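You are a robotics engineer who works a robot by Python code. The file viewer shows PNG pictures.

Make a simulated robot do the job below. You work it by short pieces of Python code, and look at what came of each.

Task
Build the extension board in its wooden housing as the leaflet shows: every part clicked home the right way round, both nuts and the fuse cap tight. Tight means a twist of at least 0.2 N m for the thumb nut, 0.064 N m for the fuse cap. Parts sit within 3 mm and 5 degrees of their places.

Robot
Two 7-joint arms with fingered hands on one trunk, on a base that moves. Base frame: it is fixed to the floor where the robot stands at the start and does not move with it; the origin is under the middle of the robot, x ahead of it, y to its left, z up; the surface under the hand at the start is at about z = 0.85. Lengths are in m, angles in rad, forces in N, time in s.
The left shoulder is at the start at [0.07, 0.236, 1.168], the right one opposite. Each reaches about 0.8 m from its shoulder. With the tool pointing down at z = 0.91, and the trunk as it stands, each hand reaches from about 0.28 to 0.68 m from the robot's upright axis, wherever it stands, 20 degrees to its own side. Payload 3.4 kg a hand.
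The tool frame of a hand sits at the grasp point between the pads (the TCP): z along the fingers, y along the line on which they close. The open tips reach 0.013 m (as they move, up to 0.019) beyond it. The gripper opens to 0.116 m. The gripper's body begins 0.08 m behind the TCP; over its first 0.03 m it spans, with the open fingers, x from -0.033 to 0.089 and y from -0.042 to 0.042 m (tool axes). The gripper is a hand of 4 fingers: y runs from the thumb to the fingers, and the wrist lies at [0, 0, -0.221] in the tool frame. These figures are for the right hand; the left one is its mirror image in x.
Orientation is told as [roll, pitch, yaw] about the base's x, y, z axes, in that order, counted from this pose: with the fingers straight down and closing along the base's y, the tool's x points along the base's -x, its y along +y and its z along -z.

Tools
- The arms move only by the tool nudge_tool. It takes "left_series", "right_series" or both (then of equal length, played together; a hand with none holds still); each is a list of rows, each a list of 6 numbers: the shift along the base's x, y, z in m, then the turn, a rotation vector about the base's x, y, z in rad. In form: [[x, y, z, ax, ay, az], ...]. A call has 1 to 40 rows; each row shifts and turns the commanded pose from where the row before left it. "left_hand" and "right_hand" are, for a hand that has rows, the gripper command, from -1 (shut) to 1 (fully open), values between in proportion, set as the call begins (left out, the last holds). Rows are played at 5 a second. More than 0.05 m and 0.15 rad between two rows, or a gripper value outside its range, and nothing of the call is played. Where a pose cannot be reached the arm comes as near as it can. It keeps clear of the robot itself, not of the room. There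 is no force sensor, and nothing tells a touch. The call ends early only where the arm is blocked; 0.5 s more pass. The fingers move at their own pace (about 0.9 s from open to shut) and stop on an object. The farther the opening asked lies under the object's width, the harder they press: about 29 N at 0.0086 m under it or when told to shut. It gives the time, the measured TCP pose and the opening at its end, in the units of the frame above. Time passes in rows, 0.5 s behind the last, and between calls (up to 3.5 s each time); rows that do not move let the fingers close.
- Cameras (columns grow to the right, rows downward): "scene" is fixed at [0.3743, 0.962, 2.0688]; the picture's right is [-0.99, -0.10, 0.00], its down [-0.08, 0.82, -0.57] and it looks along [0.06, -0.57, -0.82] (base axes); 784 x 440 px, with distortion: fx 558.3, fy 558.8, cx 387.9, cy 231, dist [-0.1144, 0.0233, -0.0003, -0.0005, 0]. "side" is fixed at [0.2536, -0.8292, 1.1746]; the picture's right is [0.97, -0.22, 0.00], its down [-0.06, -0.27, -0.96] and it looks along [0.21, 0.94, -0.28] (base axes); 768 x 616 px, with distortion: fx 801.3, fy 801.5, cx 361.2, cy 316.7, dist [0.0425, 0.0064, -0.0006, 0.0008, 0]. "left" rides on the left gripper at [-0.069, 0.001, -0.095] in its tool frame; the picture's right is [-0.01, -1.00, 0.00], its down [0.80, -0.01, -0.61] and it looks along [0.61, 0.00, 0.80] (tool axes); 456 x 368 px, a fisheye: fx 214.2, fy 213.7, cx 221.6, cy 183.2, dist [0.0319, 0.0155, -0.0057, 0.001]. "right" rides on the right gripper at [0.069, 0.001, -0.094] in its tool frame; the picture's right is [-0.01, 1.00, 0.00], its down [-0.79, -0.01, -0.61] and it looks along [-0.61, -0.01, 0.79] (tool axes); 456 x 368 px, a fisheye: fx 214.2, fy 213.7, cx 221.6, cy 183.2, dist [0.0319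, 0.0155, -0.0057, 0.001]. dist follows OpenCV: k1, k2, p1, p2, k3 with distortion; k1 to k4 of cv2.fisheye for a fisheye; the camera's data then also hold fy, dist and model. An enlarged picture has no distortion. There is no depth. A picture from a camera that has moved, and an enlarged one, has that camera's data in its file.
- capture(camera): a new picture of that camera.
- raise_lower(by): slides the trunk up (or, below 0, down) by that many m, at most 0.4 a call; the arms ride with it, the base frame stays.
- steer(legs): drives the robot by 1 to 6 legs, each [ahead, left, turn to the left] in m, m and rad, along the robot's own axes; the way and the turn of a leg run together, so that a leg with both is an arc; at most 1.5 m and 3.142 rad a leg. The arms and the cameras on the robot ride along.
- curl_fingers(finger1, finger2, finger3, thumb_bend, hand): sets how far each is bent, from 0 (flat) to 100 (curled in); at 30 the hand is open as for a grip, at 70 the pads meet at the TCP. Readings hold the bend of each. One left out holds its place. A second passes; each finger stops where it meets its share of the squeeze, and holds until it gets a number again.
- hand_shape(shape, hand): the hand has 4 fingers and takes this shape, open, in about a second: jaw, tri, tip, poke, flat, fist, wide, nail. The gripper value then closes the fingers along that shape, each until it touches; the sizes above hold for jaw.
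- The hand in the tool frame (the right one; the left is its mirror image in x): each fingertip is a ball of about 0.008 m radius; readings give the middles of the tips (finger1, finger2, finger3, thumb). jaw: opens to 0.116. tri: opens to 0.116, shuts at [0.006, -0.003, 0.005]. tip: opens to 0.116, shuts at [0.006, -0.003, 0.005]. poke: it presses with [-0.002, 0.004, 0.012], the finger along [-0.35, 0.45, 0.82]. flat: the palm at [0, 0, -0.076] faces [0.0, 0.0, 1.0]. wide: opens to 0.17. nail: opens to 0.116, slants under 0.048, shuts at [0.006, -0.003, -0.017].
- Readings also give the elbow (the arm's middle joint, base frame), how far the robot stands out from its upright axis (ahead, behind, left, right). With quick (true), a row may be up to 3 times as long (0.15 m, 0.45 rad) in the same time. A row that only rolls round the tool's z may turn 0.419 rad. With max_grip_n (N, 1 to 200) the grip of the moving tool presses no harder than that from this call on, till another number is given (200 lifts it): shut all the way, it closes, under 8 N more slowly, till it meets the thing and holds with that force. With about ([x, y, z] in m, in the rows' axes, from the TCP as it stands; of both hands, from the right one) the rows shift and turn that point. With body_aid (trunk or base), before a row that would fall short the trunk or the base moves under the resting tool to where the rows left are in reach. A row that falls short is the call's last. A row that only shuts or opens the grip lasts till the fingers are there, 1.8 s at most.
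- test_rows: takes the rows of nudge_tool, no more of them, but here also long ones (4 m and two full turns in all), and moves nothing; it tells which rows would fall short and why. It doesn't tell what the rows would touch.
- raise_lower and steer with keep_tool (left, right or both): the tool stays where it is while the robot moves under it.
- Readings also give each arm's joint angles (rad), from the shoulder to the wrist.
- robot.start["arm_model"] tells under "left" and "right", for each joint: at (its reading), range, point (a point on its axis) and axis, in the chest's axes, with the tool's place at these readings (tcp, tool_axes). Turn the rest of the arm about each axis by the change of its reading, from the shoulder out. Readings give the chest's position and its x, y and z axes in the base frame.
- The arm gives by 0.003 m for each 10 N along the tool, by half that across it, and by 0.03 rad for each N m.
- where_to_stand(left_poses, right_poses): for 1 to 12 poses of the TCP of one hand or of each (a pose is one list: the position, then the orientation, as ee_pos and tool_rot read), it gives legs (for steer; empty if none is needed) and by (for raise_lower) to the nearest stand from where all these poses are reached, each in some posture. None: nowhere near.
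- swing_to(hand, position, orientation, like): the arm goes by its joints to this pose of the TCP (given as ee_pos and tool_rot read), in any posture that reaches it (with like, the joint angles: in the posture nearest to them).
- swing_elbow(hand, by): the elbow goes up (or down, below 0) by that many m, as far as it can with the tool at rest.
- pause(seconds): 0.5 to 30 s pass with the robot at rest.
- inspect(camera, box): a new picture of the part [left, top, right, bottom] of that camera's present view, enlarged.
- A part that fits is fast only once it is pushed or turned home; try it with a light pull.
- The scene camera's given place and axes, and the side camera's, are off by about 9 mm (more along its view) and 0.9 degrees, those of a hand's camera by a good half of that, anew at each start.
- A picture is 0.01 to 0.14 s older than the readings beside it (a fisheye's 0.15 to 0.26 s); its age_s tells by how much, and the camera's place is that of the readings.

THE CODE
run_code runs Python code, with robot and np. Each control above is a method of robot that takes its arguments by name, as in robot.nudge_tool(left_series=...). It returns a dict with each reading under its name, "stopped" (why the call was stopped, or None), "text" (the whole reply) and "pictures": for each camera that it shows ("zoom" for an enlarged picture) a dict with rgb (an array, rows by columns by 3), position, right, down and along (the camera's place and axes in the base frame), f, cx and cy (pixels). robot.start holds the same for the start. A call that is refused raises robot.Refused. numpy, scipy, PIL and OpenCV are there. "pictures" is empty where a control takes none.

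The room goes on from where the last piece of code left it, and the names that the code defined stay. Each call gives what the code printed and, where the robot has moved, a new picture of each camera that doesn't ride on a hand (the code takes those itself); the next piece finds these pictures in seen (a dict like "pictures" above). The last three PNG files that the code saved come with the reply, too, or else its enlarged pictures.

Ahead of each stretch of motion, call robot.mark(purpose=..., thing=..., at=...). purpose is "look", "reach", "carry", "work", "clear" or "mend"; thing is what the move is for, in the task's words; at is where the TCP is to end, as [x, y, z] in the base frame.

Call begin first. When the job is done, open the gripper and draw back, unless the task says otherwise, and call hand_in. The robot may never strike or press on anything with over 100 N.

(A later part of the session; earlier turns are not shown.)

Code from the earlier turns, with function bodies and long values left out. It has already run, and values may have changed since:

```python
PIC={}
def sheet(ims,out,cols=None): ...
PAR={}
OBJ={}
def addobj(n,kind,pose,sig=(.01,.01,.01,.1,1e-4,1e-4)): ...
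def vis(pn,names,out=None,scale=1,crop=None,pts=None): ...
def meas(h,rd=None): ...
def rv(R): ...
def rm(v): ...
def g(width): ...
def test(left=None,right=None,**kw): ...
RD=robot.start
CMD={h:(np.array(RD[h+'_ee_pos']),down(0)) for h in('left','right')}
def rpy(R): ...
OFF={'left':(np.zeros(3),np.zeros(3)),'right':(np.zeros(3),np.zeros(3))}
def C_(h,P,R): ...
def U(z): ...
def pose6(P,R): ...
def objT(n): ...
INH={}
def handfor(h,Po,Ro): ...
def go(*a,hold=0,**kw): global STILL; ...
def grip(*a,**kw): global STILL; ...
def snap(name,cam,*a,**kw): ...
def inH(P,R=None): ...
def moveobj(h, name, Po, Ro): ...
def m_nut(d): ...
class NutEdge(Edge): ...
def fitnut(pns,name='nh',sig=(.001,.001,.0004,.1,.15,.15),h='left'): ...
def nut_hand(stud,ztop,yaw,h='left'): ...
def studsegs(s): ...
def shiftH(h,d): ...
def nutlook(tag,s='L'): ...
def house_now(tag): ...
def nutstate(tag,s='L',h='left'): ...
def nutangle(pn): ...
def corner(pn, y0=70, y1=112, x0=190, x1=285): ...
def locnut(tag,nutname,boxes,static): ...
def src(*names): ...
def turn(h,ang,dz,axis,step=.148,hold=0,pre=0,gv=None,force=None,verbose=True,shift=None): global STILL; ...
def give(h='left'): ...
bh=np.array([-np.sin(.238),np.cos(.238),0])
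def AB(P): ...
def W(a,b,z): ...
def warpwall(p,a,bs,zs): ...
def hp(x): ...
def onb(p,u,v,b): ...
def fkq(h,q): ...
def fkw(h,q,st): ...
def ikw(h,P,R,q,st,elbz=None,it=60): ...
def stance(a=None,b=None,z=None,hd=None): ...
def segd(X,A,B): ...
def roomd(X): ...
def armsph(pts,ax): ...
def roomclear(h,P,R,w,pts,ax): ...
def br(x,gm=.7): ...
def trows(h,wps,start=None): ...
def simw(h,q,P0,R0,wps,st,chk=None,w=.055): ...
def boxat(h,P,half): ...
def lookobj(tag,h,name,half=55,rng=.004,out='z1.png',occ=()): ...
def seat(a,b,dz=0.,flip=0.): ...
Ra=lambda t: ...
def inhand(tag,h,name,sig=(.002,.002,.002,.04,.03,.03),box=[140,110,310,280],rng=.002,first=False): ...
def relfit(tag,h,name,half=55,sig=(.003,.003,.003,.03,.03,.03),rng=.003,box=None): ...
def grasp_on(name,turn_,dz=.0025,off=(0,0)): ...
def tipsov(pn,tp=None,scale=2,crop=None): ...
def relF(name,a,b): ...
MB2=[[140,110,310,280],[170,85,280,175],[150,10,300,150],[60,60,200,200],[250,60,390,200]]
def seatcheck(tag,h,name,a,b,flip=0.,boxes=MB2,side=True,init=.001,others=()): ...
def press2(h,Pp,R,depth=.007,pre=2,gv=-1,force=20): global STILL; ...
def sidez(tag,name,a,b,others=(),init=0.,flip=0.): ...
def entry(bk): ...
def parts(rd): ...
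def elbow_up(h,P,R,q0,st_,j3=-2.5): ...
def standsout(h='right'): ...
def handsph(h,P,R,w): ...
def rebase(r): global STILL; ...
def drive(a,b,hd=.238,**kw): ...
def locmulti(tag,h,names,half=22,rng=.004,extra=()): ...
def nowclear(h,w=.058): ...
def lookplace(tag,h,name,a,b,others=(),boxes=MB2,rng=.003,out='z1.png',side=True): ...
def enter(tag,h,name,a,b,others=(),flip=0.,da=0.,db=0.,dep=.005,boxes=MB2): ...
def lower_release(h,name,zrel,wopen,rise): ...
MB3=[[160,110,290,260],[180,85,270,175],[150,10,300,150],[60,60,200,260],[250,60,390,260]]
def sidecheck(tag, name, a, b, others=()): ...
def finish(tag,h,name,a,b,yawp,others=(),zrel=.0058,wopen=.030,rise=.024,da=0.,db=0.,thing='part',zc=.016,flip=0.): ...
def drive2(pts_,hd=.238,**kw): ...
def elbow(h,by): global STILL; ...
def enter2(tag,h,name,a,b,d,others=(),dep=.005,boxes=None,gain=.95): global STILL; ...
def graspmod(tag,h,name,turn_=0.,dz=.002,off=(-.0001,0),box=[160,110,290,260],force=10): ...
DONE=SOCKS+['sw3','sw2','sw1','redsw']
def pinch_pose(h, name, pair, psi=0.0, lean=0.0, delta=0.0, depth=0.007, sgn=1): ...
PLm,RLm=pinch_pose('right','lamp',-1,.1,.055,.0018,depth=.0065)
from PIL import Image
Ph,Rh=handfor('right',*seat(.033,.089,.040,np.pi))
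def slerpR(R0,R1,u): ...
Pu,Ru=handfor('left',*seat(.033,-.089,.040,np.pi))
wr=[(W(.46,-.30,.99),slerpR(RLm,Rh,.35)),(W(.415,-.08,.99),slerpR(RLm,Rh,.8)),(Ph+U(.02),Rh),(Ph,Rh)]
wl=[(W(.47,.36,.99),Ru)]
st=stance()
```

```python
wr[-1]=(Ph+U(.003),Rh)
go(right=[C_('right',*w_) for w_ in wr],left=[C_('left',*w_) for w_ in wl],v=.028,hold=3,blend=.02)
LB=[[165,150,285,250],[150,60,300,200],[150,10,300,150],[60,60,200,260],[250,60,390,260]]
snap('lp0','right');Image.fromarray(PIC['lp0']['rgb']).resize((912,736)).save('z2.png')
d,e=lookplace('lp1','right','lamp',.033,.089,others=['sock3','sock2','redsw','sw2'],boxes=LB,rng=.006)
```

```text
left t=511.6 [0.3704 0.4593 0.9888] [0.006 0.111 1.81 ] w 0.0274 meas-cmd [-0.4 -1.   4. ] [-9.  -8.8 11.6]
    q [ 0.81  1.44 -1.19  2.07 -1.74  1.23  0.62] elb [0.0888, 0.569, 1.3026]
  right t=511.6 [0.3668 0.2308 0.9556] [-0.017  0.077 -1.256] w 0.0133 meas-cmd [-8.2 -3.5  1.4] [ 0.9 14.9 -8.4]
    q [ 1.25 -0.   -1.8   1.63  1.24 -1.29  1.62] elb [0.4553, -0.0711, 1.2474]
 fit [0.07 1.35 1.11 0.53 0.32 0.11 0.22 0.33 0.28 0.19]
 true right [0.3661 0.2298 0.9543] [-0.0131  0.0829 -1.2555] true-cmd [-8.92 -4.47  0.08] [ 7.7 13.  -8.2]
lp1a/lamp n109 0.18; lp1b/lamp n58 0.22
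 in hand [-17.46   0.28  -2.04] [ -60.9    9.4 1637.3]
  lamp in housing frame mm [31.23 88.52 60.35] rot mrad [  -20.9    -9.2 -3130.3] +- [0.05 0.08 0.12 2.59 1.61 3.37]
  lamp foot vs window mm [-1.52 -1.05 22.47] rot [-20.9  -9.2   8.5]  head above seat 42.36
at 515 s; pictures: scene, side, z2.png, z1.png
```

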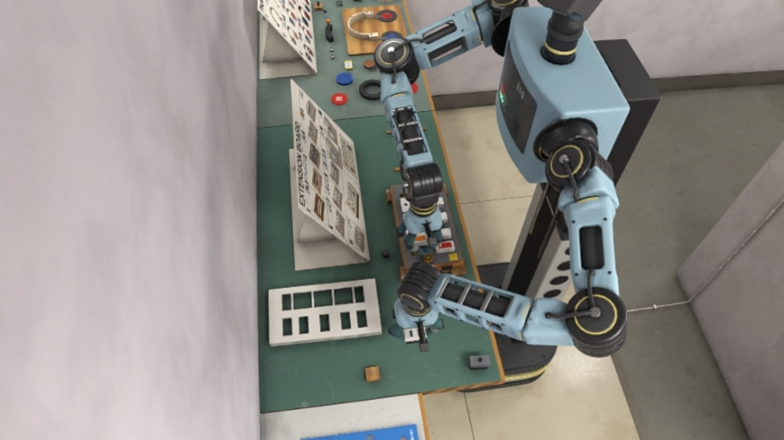

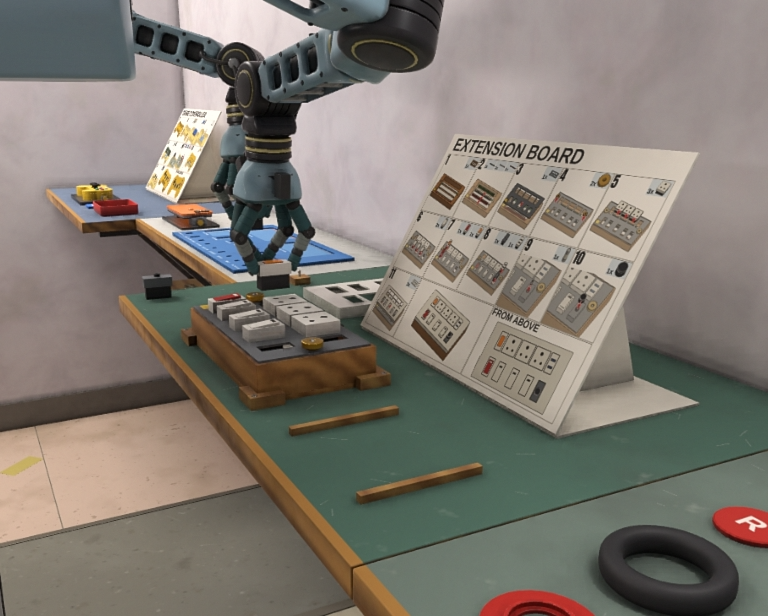

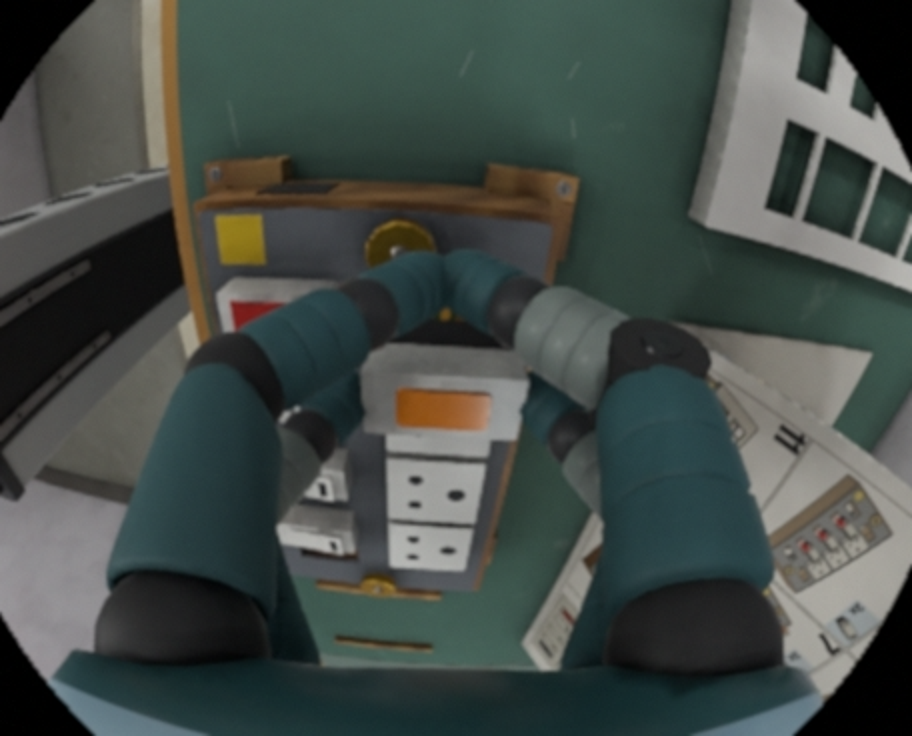

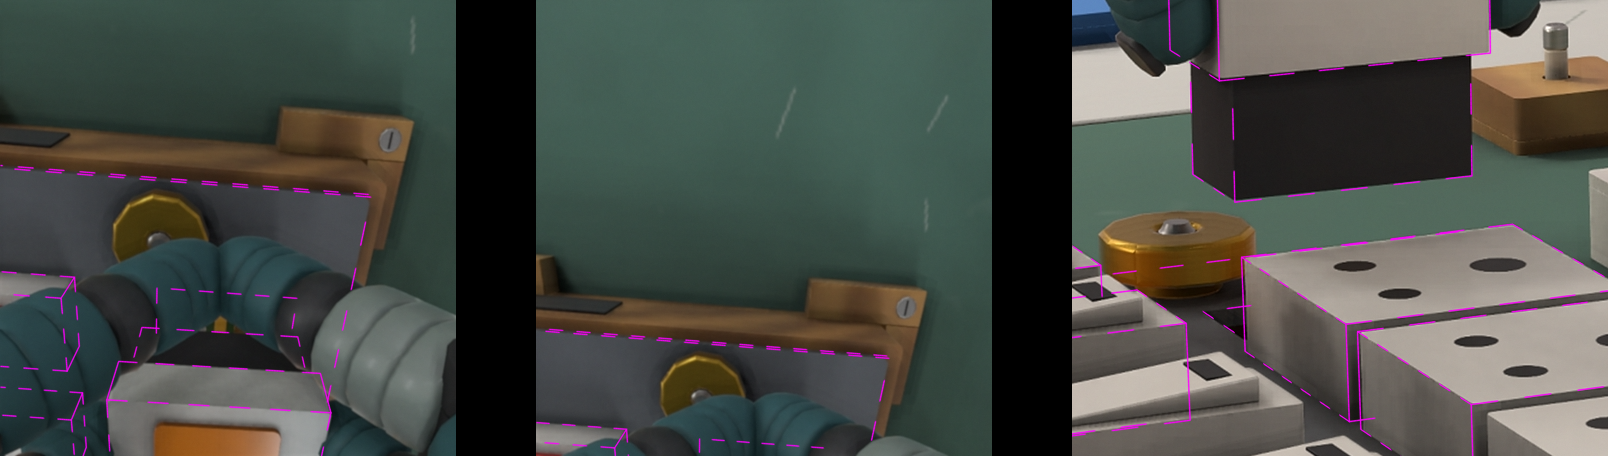

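```python
LB=[[165,150,285,250],[175,205,275,305],[90,85,300,185],[120,195,210,300]]
OT=['sock3','sock2','sock1','redsw','sw2','sw1','sw3']
go(right=[moveobj('right','lamp',*seat(.033,.089,.0228,np.pi))],v=.007,hold=3)
d,e=lookplace('lp2','right','lamp',.033,.089,others=OT,boxes=LB,rng=.002)
sidecheck('lp2s','lamp',.033,.089,others=OT)
```

```text
right t=519.0 [0.3666 0.2314 0.9364] [-0.006  0.057 -1.261] w 0.0133 meas-cmd [-9.4 -4.9  2.1] [ 3.5 12.1 -5.9]
    q [ 1.22 -0.04 -1.83  1.57  1.21 -1.28  1.63] elb [0.4483, -0.0634, 1.2356]
 fit [0.25 0.1  0.44 0.16 0.06 0.2  0.24 0.26 0.32 0.2  0.42 0.17 0.16 0.31 0.44 0.26 0.48 0.48 0.34]
 true right [0.3668 0.2319 0.9348] [-0.0041  0.0579 -1.2641] true-cmd [-9.15 -4.4   0.53] [ 5.  10.6 -9.1]
lp2a/lamp n97 0.26; lp2b/lamp n28 0.29
 in hand [-17.26   0.43  -2.32] [ -61.6    7.3 1633.9]
  lamp in housing frame mm [32.36 90.52 41.64] rot mrad [    4.1    -0.5 -3136.2] +- [0.05 0.07 0.09 2.61 1.89 3.06]
  lamp foot vs window mm [-0.08  0.08  3.75] rot [ 4.1 -0.5  2.7]  head above seat 23.65
  side cam foot [0.1  0.12 3.69] frame shift [-0.13 -0.   -0.01]
at 523 s; pictures: scene, side, z1.png
```

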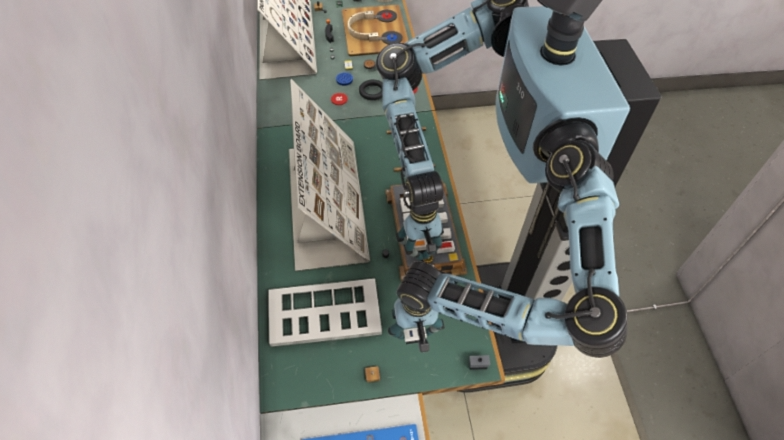

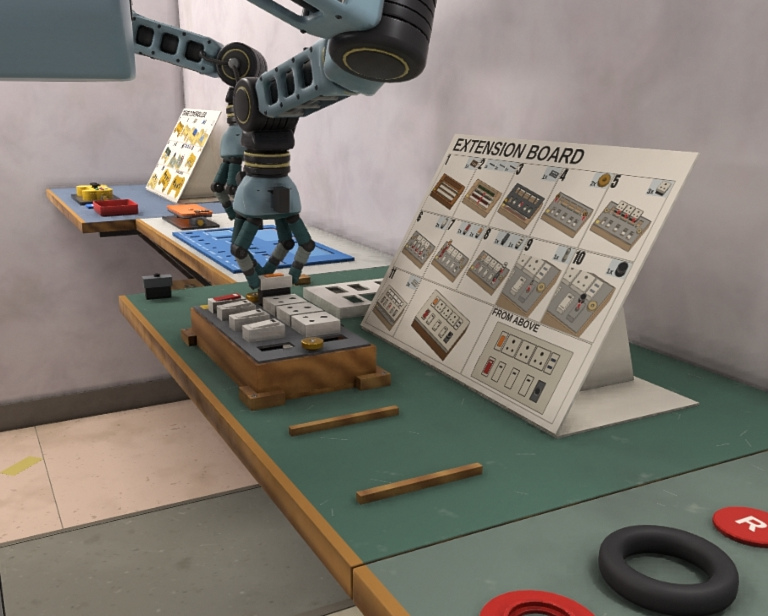

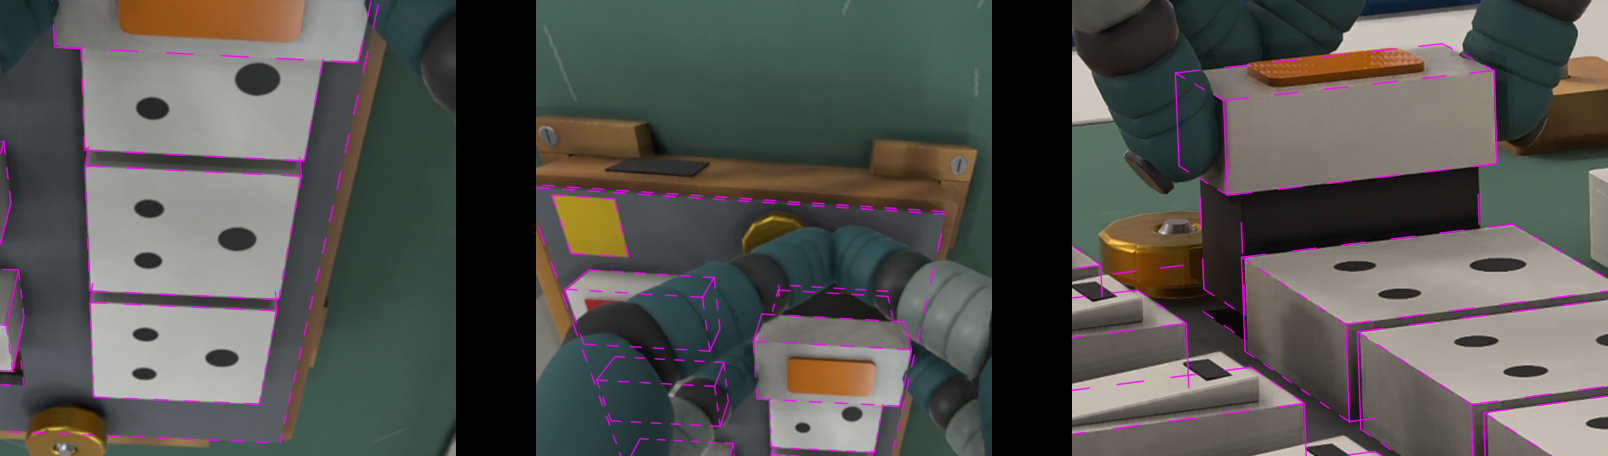

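```python
ok=enter2('lp3','right','lamp',.033,.089,np.zeros(3),others=OT,dep=.0068,boxes=LB);print(ok)
sidecheck('lp3s','lamp',.033,.089,others=OT)
```

```text
right t=526.8 [0.3678 0.2333 0.929 ] [-0.006  0.057 -1.261] w 0.0133 meas-cmd [-8.2 -3.   1.5] [ 3.5 12.1 -5.9]
 fit [0.13 0.12 0.5  0.45 0.62 0.08 0.49 0.31 0.77 0.2  0.54 0.08 0.29 0.93 0.3  0.31 0.29]
 true right [0.3669 0.2323 0.9281] [-0.0039  0.058  -1.2637] true-cmd [-9.07 -3.97  0.56] [ 5.1 10.4 -8.6]
lp3a/lamp n110 0.29; lp3b/lamp n33 0.18
 in hand [-17.21   0.43  -2.35] [ -63.1    7.3 1634.6]
  lamp in housing frame mm [32.54 90.97 34.9 ] rot mrad [    5.5    -0.3 -3136.3] +- [0.04 0.08 0.09 2.65 1.92 3.14]
  lamp foot vs window mm [ 0.11  0.48 -2.99] rot [ 5.5 -0.3  2.5]  head above seat 16.91
True
  side cam foot [ 0.44  0.62 -3.05] frame shift [-0.2  -0.02 -0.1 ]
at 531 s; pictures: scene, side, z1.png
```

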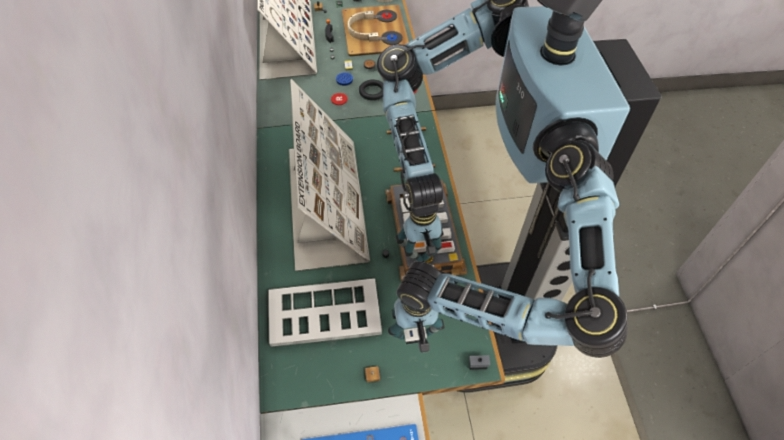

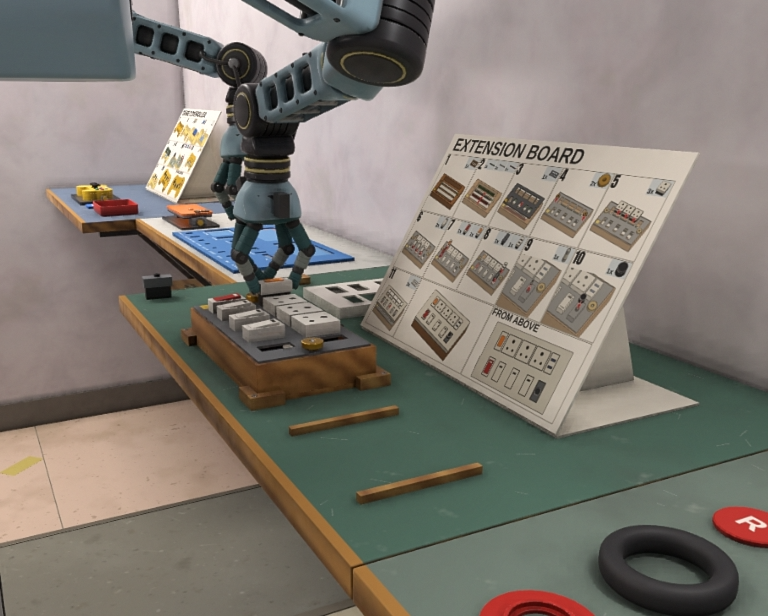

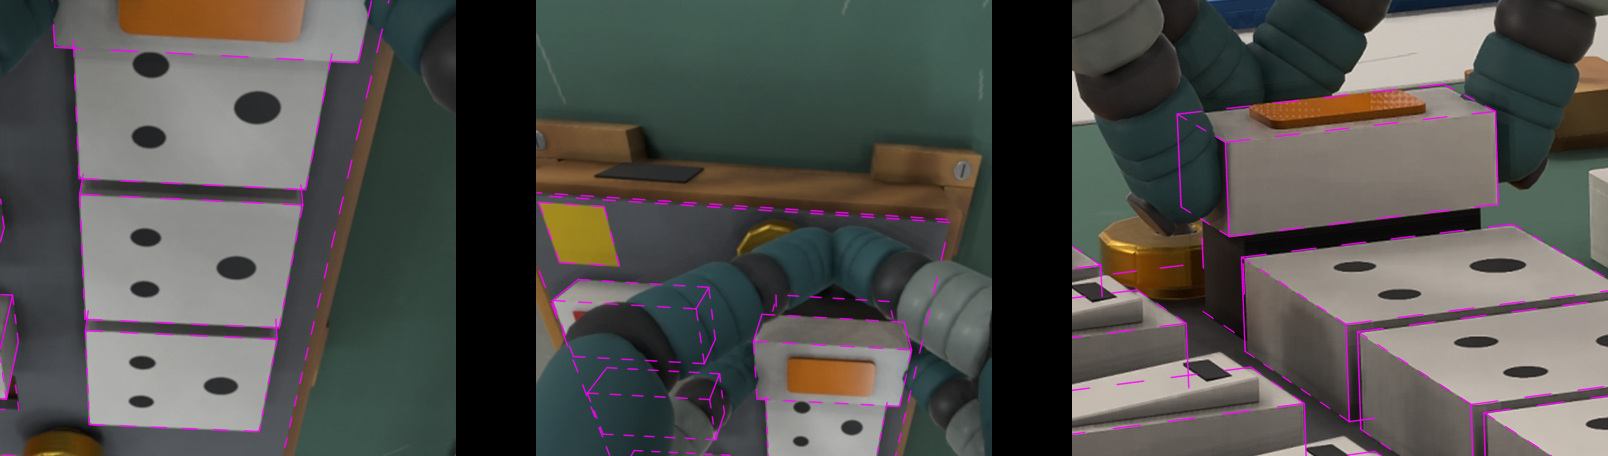

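```python
h='right';z0=objT('lamp')[0][2]-.9125
go(right=[(CMD[h][0]-U(z0-.012)-bh*.0004,None)],v=.004)
robot.mark(purpose="work",thing="lamp",at=[float(x) for x in seat(.033,.106,.018)[0]])
grip(h,g(.053));INH[h]=None
go(right=[(CMD[h][0]+U(.016),None)],v=.012)
sidez('lp4','lamp',.033,.089,others=OT,init=.0013,flip=np.pi);vis('lp4',['lamp_s','f5'],'z1.png');print(RD['right_fingertips'])
```

```text
right t=534.2 [0.367  0.2335 0.9229] [-0.006  0.057 -1.261] w 0.0133 meas-cmd [-9.1 -2.4  0.3] [ 3.5 12.1 -5.9]
    q [ 1.2  -0.04 -1.84  1.54  1.2  -1.26  1.62] elb [0.445, -0.0641, 1.2324]
  right t=535.3 [0.3669 0.2339 0.9228] [-0.006  0.057 -1.261] w 0.0531 meas-cmd [-9.2 -2.   0.2] [ 3.5 12.1 -5.9]
  right t=536.4 [0.3689 0.233  0.9408] [-0.006  0.057 -1.261] w 0.0536 meas-cmd [-7.2 -2.9  2.2] [ 3.5 12.1 -5.9]
    q [ 1.24 -0.04 -1.84  1.58  1.23 -1.28  1.63] elb [0.4491, -0.0628, 1.2435]
  lamp_s foot vs window mm [  0.38   0.1  -18.69] rot [-4.5  2.9  2. ]  head above seat 1.21
[[0.0193, 0.0346, 0.0057], [-0.0188, 0.0348, 0.0038], [-0.0185, -0.0362, 0.0049], [0.0191, -0.0347, 0.0052]]
at 536 s; pictures: scene, side, z1.png
```

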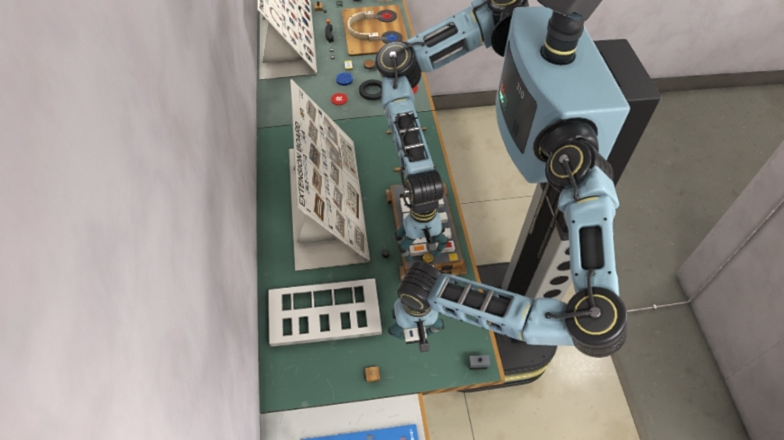

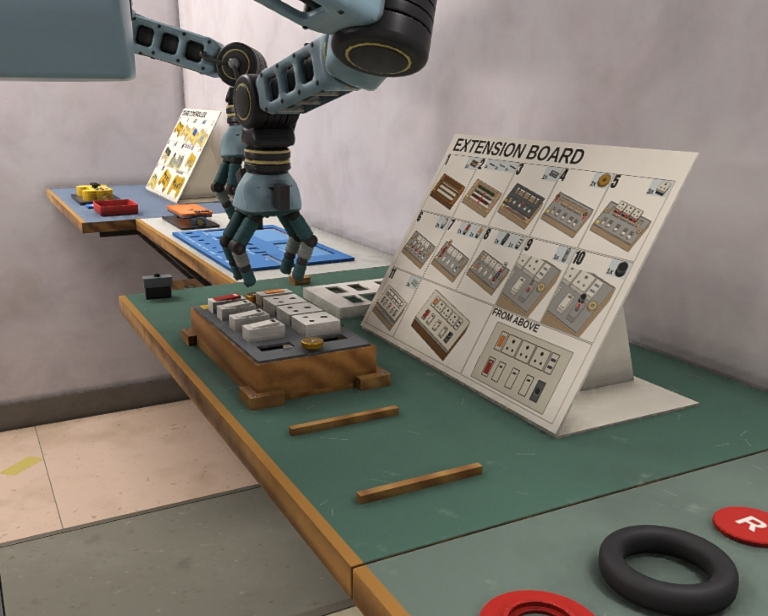

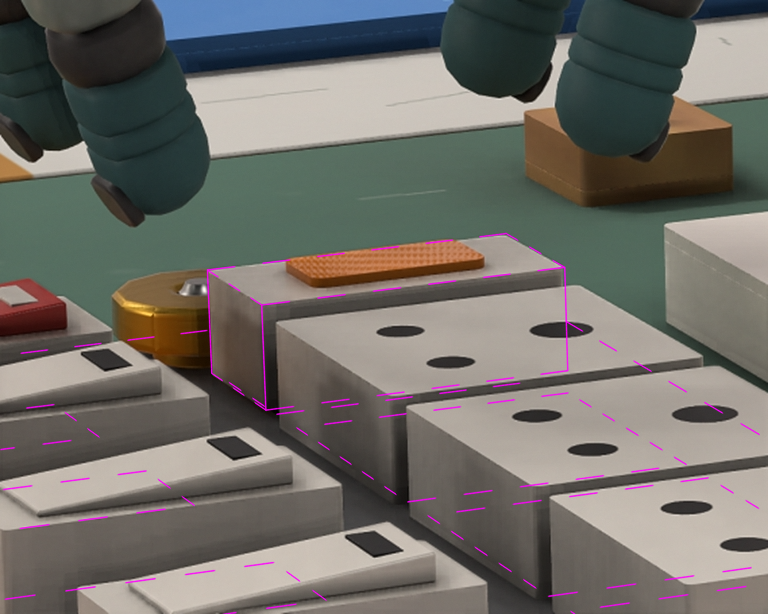

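```python
Rt=rm(OFF['right'][1])@CMD['right'][1]
c=seat(.033,.089,.0012+.0016+.0104)[0];Pp=c-Rt@np.array([-.019,0,.0045]);print(AB(Pp),AB(CMD['right'][0]+OFF['right'][0]))
press2('right',Pp,Rt,depth=.0075,pre=3)
sidez('lp5','lamp',.033,.089,others=OT,flip=np.pi);vis('lp5',['lamp_s','f5'],'z1.png');print(RD['right_fingertips'])
```

```text
[0.4116 0.14   0.9313] [0.4113 0.1389 0.9391]
  right t=540.2 [0.3674 0.2354 0.9271] [-0.005  0.055 -1.262] w 0.0 meas-cmd [-8.6 -1.7  3.9] [ 1.9 10.6 -6.9]
  TCP over contact mm -4.2, force about 11 N
  lamp_s foot vs window mm [  0.28   0.01 -19.96] rot [-1.8  0.9  4.6]  head above seat -0.06
[[0.0193, 0.0052, 0.0045], [-0.0194, 0.0051, 0.0021], [-0.0189, -0.0059, 0.002], [0.0193, -0.0035, 0.0038]]
at 540 s; pictures: scene, side, z1.png
```

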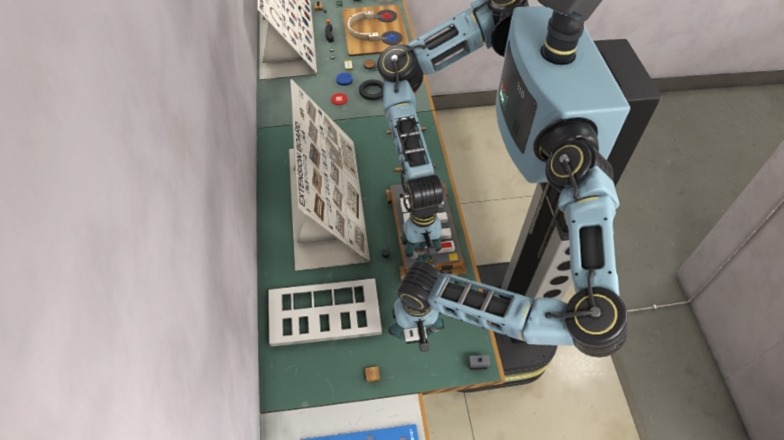

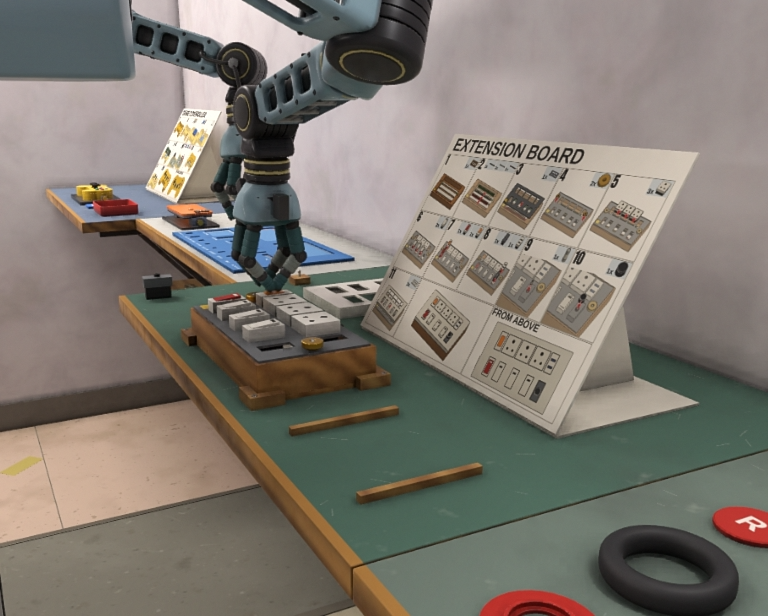

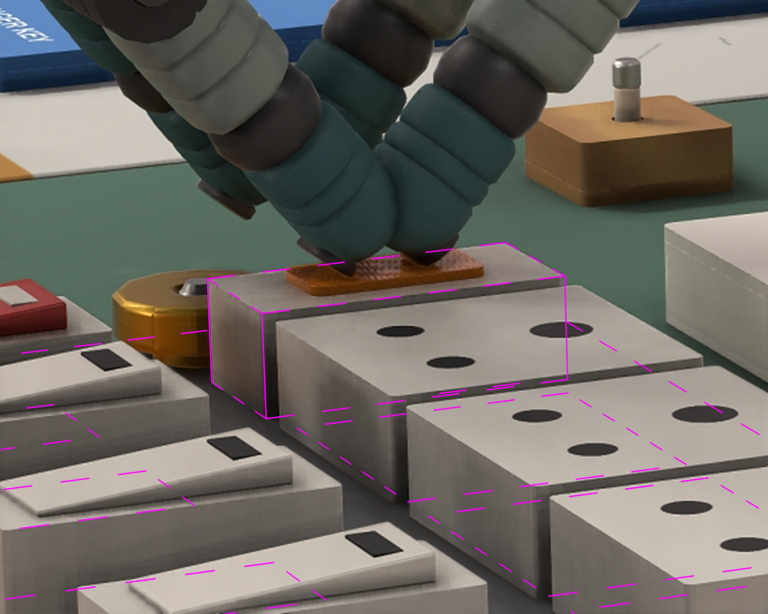

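```python
go(right=[(CMD['right'][0]-U(.0035),None)],v=.0035,hold=1)
print('force about',(meas('right')[0][2]-CMD['right'][0][2]-OFF['right'][0][2])/.0003,RD['right_fingertips'])
robot.mark(purpose="clear",thing="lamp",at=[float(x) for x in W(.42,.135,.965)])
go(right=[(CMD['right'][0]+U(.045),None)],v=.018,hold=2)
sidez('lp6','lamp',.033,.089,others=OT,flip=np.pi);vis('lp6',['lamp_s','f5'],'z1.png')
import types
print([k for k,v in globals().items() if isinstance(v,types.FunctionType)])
```

```text
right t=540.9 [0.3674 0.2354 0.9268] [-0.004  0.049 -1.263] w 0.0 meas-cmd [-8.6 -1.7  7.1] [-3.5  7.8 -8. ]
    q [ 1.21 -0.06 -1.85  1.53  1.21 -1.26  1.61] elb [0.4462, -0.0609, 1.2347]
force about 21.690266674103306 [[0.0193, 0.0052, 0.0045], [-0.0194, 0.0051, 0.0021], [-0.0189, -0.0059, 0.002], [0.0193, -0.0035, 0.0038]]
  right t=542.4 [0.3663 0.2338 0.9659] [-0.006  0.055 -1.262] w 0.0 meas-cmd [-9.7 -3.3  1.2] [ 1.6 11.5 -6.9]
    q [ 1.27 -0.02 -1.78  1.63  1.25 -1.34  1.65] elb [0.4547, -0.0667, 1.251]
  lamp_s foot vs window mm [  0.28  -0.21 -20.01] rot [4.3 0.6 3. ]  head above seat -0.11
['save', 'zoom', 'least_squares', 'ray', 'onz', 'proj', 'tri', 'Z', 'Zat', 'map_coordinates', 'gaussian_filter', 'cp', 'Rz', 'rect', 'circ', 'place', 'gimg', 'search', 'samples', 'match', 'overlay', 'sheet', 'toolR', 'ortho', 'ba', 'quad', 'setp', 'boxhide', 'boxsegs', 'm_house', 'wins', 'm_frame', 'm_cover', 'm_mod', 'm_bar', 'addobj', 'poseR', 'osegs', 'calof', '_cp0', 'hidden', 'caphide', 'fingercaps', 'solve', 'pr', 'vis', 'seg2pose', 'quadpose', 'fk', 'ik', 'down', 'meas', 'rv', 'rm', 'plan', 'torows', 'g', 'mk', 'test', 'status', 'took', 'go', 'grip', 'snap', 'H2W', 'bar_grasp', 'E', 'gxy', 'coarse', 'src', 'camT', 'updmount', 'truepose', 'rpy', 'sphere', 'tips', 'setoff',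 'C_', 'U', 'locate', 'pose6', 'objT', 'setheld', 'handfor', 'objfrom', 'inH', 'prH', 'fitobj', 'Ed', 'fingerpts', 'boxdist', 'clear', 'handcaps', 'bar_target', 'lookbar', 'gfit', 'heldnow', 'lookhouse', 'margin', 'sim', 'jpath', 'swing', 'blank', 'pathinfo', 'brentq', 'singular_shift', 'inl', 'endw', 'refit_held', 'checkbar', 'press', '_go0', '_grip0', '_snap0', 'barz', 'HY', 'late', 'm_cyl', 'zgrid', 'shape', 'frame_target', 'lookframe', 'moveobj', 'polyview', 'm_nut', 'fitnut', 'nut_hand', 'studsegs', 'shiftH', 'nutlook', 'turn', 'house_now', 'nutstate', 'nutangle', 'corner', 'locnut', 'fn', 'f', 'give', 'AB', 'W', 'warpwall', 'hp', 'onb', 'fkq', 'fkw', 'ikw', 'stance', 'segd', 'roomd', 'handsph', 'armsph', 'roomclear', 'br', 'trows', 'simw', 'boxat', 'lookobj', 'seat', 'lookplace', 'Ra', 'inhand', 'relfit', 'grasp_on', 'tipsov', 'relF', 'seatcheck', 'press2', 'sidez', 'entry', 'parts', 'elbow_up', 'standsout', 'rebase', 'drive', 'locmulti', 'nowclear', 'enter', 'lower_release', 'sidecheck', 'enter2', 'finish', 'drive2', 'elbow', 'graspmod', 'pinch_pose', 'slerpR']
at 542 s; pictures: scene, side, z1.png
```

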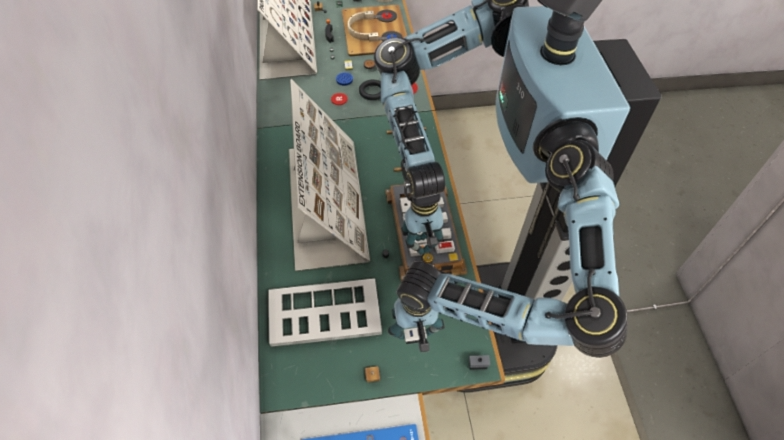

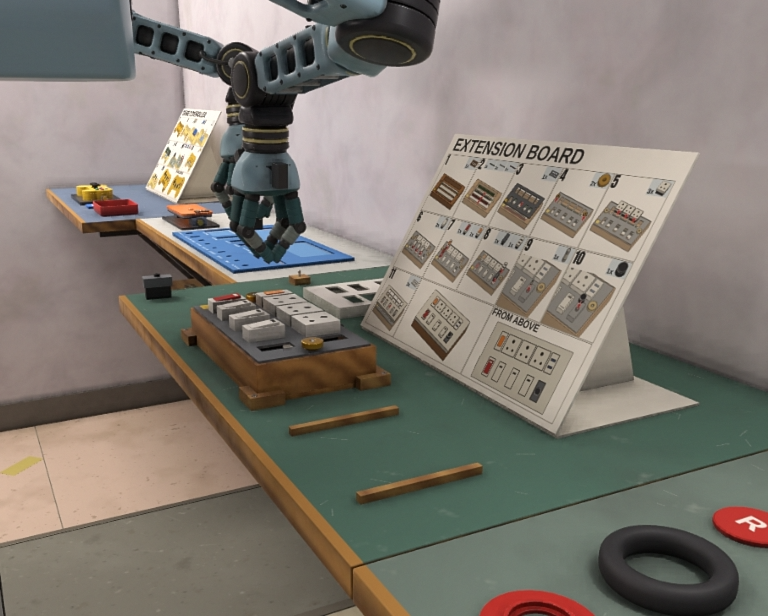

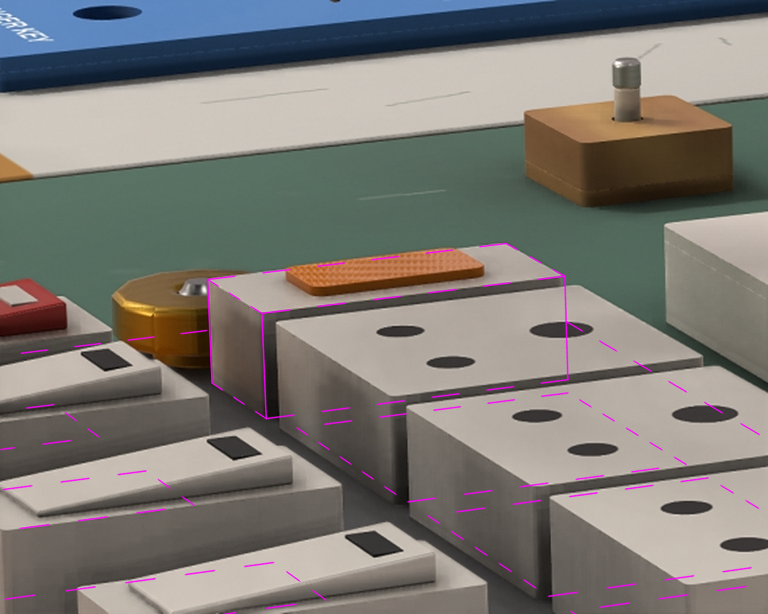

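```python
addobj('lamp',OBJ['lamp'],pose6(*seat(.033,.089,0,np.pi)),(.0003,.0003,.0002,.005,.001,.001));DONE.append('lamp')
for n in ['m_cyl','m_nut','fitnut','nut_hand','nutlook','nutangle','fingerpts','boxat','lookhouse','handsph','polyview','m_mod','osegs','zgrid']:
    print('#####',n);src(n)
print(OBJ['nut1'],OBJ['holder'],OBJ['lamp'],PAR['D:nut'],PAR['D:mod'],PAR['D:cover'])
PCAP=np.array([.457,.20,.863])
snap('cp1','right',box=boxat('right',PCAP,22));snap('cp2','scene',PCAP,12);snap('cp0','right')
sheet([Image.fromarray(PIC['cp1']['rgb']),Image.fromarray(PIC['cp2']['rgb']),Image.fromarray(PIC['cp0']['rgb'])],'z1.png')
```

```text
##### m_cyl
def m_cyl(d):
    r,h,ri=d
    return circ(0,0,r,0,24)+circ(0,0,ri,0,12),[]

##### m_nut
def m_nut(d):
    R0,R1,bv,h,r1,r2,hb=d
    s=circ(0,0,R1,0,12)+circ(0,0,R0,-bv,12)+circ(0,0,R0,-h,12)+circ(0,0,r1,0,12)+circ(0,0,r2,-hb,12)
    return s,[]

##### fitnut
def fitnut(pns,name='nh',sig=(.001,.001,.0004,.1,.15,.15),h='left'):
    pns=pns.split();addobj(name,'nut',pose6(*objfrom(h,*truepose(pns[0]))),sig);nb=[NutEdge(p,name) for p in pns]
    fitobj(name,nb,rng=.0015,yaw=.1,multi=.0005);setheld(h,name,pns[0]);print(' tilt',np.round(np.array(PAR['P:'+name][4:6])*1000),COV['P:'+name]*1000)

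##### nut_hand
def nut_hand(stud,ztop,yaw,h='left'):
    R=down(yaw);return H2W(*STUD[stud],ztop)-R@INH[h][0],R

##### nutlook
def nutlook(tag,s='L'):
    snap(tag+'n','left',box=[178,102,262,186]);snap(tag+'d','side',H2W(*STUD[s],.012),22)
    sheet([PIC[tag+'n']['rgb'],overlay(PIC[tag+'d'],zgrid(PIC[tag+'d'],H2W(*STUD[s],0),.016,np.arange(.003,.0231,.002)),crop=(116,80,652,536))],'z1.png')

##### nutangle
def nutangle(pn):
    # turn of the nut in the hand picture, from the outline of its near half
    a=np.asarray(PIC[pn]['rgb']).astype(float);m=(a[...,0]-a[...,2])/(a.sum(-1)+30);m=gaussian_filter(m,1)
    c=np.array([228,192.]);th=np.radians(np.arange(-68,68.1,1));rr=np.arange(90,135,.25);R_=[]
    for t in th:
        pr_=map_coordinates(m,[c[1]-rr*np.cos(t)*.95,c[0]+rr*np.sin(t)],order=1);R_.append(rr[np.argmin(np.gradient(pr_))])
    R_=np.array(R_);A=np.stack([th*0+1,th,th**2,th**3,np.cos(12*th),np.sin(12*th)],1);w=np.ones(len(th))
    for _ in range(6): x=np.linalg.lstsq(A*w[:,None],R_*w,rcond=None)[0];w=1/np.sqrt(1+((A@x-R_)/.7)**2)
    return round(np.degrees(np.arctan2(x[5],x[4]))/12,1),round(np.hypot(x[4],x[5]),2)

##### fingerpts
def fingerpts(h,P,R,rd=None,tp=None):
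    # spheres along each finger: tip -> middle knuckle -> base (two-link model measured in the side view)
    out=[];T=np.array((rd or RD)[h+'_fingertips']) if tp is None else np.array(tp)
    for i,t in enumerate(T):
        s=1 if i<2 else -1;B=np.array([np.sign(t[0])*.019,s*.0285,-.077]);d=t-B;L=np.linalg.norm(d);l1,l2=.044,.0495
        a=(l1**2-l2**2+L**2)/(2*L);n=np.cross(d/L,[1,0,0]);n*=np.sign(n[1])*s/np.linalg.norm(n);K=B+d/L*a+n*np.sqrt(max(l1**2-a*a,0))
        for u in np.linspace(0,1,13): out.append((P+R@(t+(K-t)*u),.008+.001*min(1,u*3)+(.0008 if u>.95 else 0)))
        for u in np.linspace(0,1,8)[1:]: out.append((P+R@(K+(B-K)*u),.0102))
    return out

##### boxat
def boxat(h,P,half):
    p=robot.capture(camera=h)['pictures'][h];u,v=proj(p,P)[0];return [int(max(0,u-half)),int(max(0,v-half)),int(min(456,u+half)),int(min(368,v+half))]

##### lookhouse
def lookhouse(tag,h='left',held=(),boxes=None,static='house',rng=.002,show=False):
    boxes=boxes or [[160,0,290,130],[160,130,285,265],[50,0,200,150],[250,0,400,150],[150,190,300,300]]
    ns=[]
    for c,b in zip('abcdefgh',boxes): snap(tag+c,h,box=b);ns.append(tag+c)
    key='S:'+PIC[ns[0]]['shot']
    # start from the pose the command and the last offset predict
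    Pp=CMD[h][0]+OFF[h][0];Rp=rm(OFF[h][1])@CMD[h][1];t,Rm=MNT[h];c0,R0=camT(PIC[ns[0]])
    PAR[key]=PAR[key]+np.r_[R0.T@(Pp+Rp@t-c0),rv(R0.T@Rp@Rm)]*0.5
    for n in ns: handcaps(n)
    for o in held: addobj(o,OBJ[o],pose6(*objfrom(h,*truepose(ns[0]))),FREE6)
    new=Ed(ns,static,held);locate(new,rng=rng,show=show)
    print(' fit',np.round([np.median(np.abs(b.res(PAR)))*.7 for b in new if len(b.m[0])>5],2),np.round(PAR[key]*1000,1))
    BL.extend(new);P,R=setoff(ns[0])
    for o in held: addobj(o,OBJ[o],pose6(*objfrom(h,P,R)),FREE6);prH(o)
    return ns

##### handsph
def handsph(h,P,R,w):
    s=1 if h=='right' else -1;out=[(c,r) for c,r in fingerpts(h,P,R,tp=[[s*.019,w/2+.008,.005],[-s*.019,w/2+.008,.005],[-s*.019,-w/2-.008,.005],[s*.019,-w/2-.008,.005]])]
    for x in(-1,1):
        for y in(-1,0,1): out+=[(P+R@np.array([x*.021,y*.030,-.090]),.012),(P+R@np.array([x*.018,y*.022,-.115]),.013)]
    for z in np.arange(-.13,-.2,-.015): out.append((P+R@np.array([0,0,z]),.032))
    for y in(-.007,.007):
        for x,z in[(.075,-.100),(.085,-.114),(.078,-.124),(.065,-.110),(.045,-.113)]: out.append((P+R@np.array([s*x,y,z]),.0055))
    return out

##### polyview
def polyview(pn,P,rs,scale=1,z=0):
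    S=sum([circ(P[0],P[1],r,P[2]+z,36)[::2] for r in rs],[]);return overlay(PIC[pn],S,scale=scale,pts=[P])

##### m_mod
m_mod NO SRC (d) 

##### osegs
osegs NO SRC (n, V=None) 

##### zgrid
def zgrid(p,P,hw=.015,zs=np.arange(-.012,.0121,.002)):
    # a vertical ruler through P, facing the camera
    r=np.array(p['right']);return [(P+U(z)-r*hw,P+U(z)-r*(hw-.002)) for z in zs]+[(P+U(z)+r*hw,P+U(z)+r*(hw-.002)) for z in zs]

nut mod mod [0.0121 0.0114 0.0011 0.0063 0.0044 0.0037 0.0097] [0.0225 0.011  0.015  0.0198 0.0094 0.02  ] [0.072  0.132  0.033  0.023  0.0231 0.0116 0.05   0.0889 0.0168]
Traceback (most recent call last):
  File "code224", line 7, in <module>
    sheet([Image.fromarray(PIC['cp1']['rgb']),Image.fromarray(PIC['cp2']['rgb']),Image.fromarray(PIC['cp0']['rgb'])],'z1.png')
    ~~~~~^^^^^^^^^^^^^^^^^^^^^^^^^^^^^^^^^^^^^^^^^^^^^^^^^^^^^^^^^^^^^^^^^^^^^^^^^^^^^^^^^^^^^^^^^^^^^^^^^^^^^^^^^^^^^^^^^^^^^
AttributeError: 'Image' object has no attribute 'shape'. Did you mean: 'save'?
at 542 s; pictures: 1325_zoom.png, 1327_zoom.png
```

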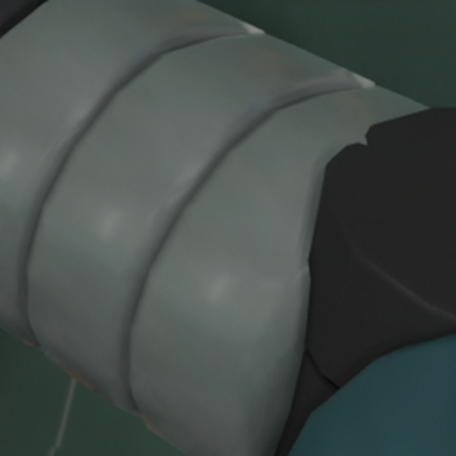

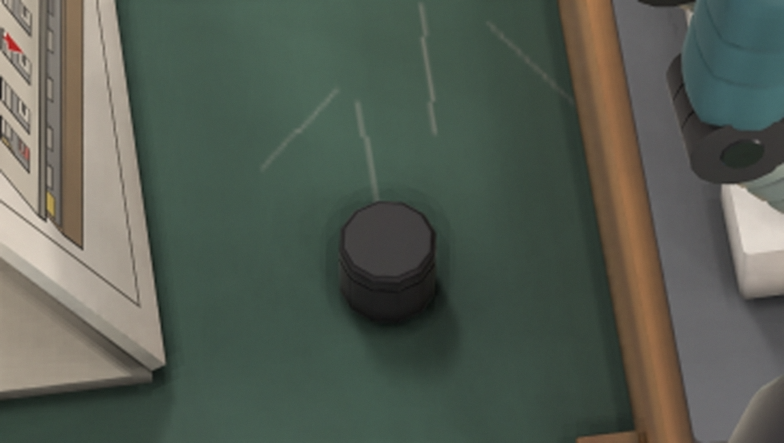

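```python
ks=list(PIC.keys());print(len(ks))
sel=[k for k in ks if PIC[k]['cam']=='side' and 'rd' in PIC[k] and 150<PIC[k]['rd'].get('time',0)<300]
for k in sel:
    rd=PIC[k]['rd'];print(k,rd['time'],rd['left_ee_pos'],rd['left_tool_rot'],rd['left_width'],rd.get('left_shape'),rd['left_fingertips'][0],rd['left_fingertips'][3])
```

```text
691
l40d 151.9 [0.3609, 0.2529, 0.9125] [-0.007, 0.005, -2.238] 0.0123 tri [-0.019, 0.0167, 0.0039] [-0.018, -0.0165, 0.0044]
l41d 164.0 [0.36, 0.2538, 0.9122] [-0.001, 0.006, -2.237] 0.0117 tri [-0.0183, 0.018, 0.0042] [-0.0193, -0.0151, 0.0036]
l42D 173.3 [0.3461, 0.2175, 0.9153] [-0.002, -0.003, 1.405] 0.0112 tri [-0.0192, 0.0106, 0.0024] [-0.0181, -0.0103, 0.001]
l43D 175.0 [0.3349, 0.2224, 0.916] [-0.001, -0.001, 0.809] 0.0111 tri [-0.0192, 0.0106, 0.0024] [-0.0187, -0.01, 0.0004]
l44D 176.4 [0.3314, 0.2288, 0.9152] [0.002, -0.001, 0.406] 0.0111 tri [-0.0192, 0.0106, 0.0024] [-0.0187, -0.01, 0.0004]
l45D 177.4 [0.3291, 0.2325, 0.9154] [-0.001, -0.003, 0.154] 0.0111 tri [-0.0192, 0.0106, 0.0024] [-0.0187, -0.01, 0.0004]
d45 177.4 [0.3291, 0.2325, 0.9154] [-0.001, -0.003, 0.154] 0.0111 tri [-0.0192, 0.0106, 0.0024] [-0.0187, -0.01, 0.0004]
d50 194.6 [0.2952, 0.5043, 0.8936] [-0.002, 0.001, 0.247] 0.0352 tri [-0.0186, 0.0259, 0.0049] [-0.018, -0.0271, 0.0048]
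l52D 199.8 [0.2974, 0.4991, 0.939] [0.006, 0.001, 0.249] 0.0116 tri [-0.0191, 0.0178, 0.0053] [-0.0177, -0.0162, 0.0049]
d52 199.8 [0.2974, 0.4991, 0.939] [0.006, 0.001, 0.249] 0.0116 tri [-0.0191, 0.0178, 0.0053] [-0.0177, -0.0162, 0.0049]
d53 205.7 [0.4073, 0.0092, 0.9287] [0.0, -0.006, 3.133] 0.0109 tri [-0.0187, 0.0166, 0.0044] [-0.0176, -0.0161, 0.0048]
l54d 207.6 [0.4086, 0.0108, 0.9148] [0.0, -0.006, 3.133] 0.0109 tri [-0.0188, 0.0179, 0.0046] [-0.0178, -0.0159, 0.0038]
l55d 213.7 [0.4055, 0.0214, 0.9135] [0.004, -0.006, -2.51] 0.0124 tri [-0.019, 0.0173, 0.0041] [-0.0173, -0.0155, 0.0039]
n2s1bd 213.7 [0.4055, 0.0214, 0.9135] [0.004, -0.006, -2.51] 0.0124 tri [-0.019, 0.0173, 0.0041] [-0.0173, -0.0155, 0.0039]
n2s2d 225.5 [0.4036, 0.0232, 0.9123] [-0.001, -0.002, -2.515] 0.0126 tri [-0.0194, 0.0188, 0.0042] [-0.0191, -0.0151, 0.0033]
n2q2D 225.5 [0.4036, 0.0232, 0.9123] [-0.001, -0.002, -2.515] 0.0126 tri [-0.0194, 0.0188, 0.0042] [-0.0191, -0.0151, 0.0033]
n2s3d 237.6 [0.4005, 0.0196, 0.913] [0.002, -0.011, -2.516] 0.0133 tri [-0.0189, 0.0166, 0.0041] [-0.0179, -0.0139, 0.0035]
n2q3D 237.6 [0.4005, 0.0196, 0.913] [0.002, -0.011, -2.516] 0.0133 tri [-0.0189, 0.0166, 0.0041] [-0.0179, -0.0139, 0.0035]
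n2q4D 242.9 [0.4076, 0.0112, 0.9132] [-0.002, -0.004, 3.139] 0.0358 tri [-0.0187, 0.0259, 0.004] [-0.0185, -0.0269, 0.0048]
n2s4d 248.8 [0.4047, 0.0208, 0.9174] [0.002, -0.006, -2.512] 0.0119 tri [-0.0191, 0.0101, 0.0022] [-0.0185, -0.0109, 0.0021]
n2s5d 257.4 [0.3883, -0.0081, 0.9164] [0.001, -0.006, 1.531] 0.011 tri [-0.0184, 0.0107, 0.002] [-0.018, -0.0108, 0.0028]
n2s6d 264.8 [0.4032, 0.021, 0.917] [0.0, -0.003, -2.461] 0.011 tri [-0.0184, 0.0107, 0.002] [-0.018, -0.0108, 0.0028]
w3 273.2 [0.3764, 0.0263, 0.9164] [0.004, -0.006, -0.895] 0.0145 tri [-0.0185, 0.0107, 0.0021] [-0.02, -0.0118, 0.0009]
w5 273.2 [0.3764, 0.0263, 0.9164] [0.004, -0.006, -0.895] 0.0145 tri [-0.0185, 0.0107, 0.0021] [-0.02, -0.0118, 0.0009]
w6 273.2 [0.3764, 0.0263, 0.9164] [0.004, -0.006, -0.895] 0.0145 tri [-0.0185, 0.0107, 0.0021] [-0.02, -0.0118, 0.0009]
u1 273.2 [0.3764, 0.0263, 0.9164] [0.004, -0.006, -0.895] 0.0145 tri [-0.0185, 0.0107, 0.0021] [-0.02, -0.0118, 0.0009]
u3 273.2 [0.3764, 0.0263, 0.9164] [0.004, -0.006, -0.895] 0.0145 tri [-0.0185, 0.0107, 0.0021] [-0.02, -0.0118, 0.0009]
hs3D 279.4 [0.3851, 0.5107, 0.9257] [0.0, 0.005, -1.098] 0.0617 tri [-0.0196, 0.0389, 0.0045] [-0.0188, -0.039, 0.0041]
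dr2 288.8 [0.3796, 0.1795, 0.9398] [0.004, 0.002, 1.794] 0.0 tri [-0.0193, 0.0039, 0.0043] [-0.0193, -0.0057, 0.0041]
at 542 s; pictures: none, as the robot has not moved
```

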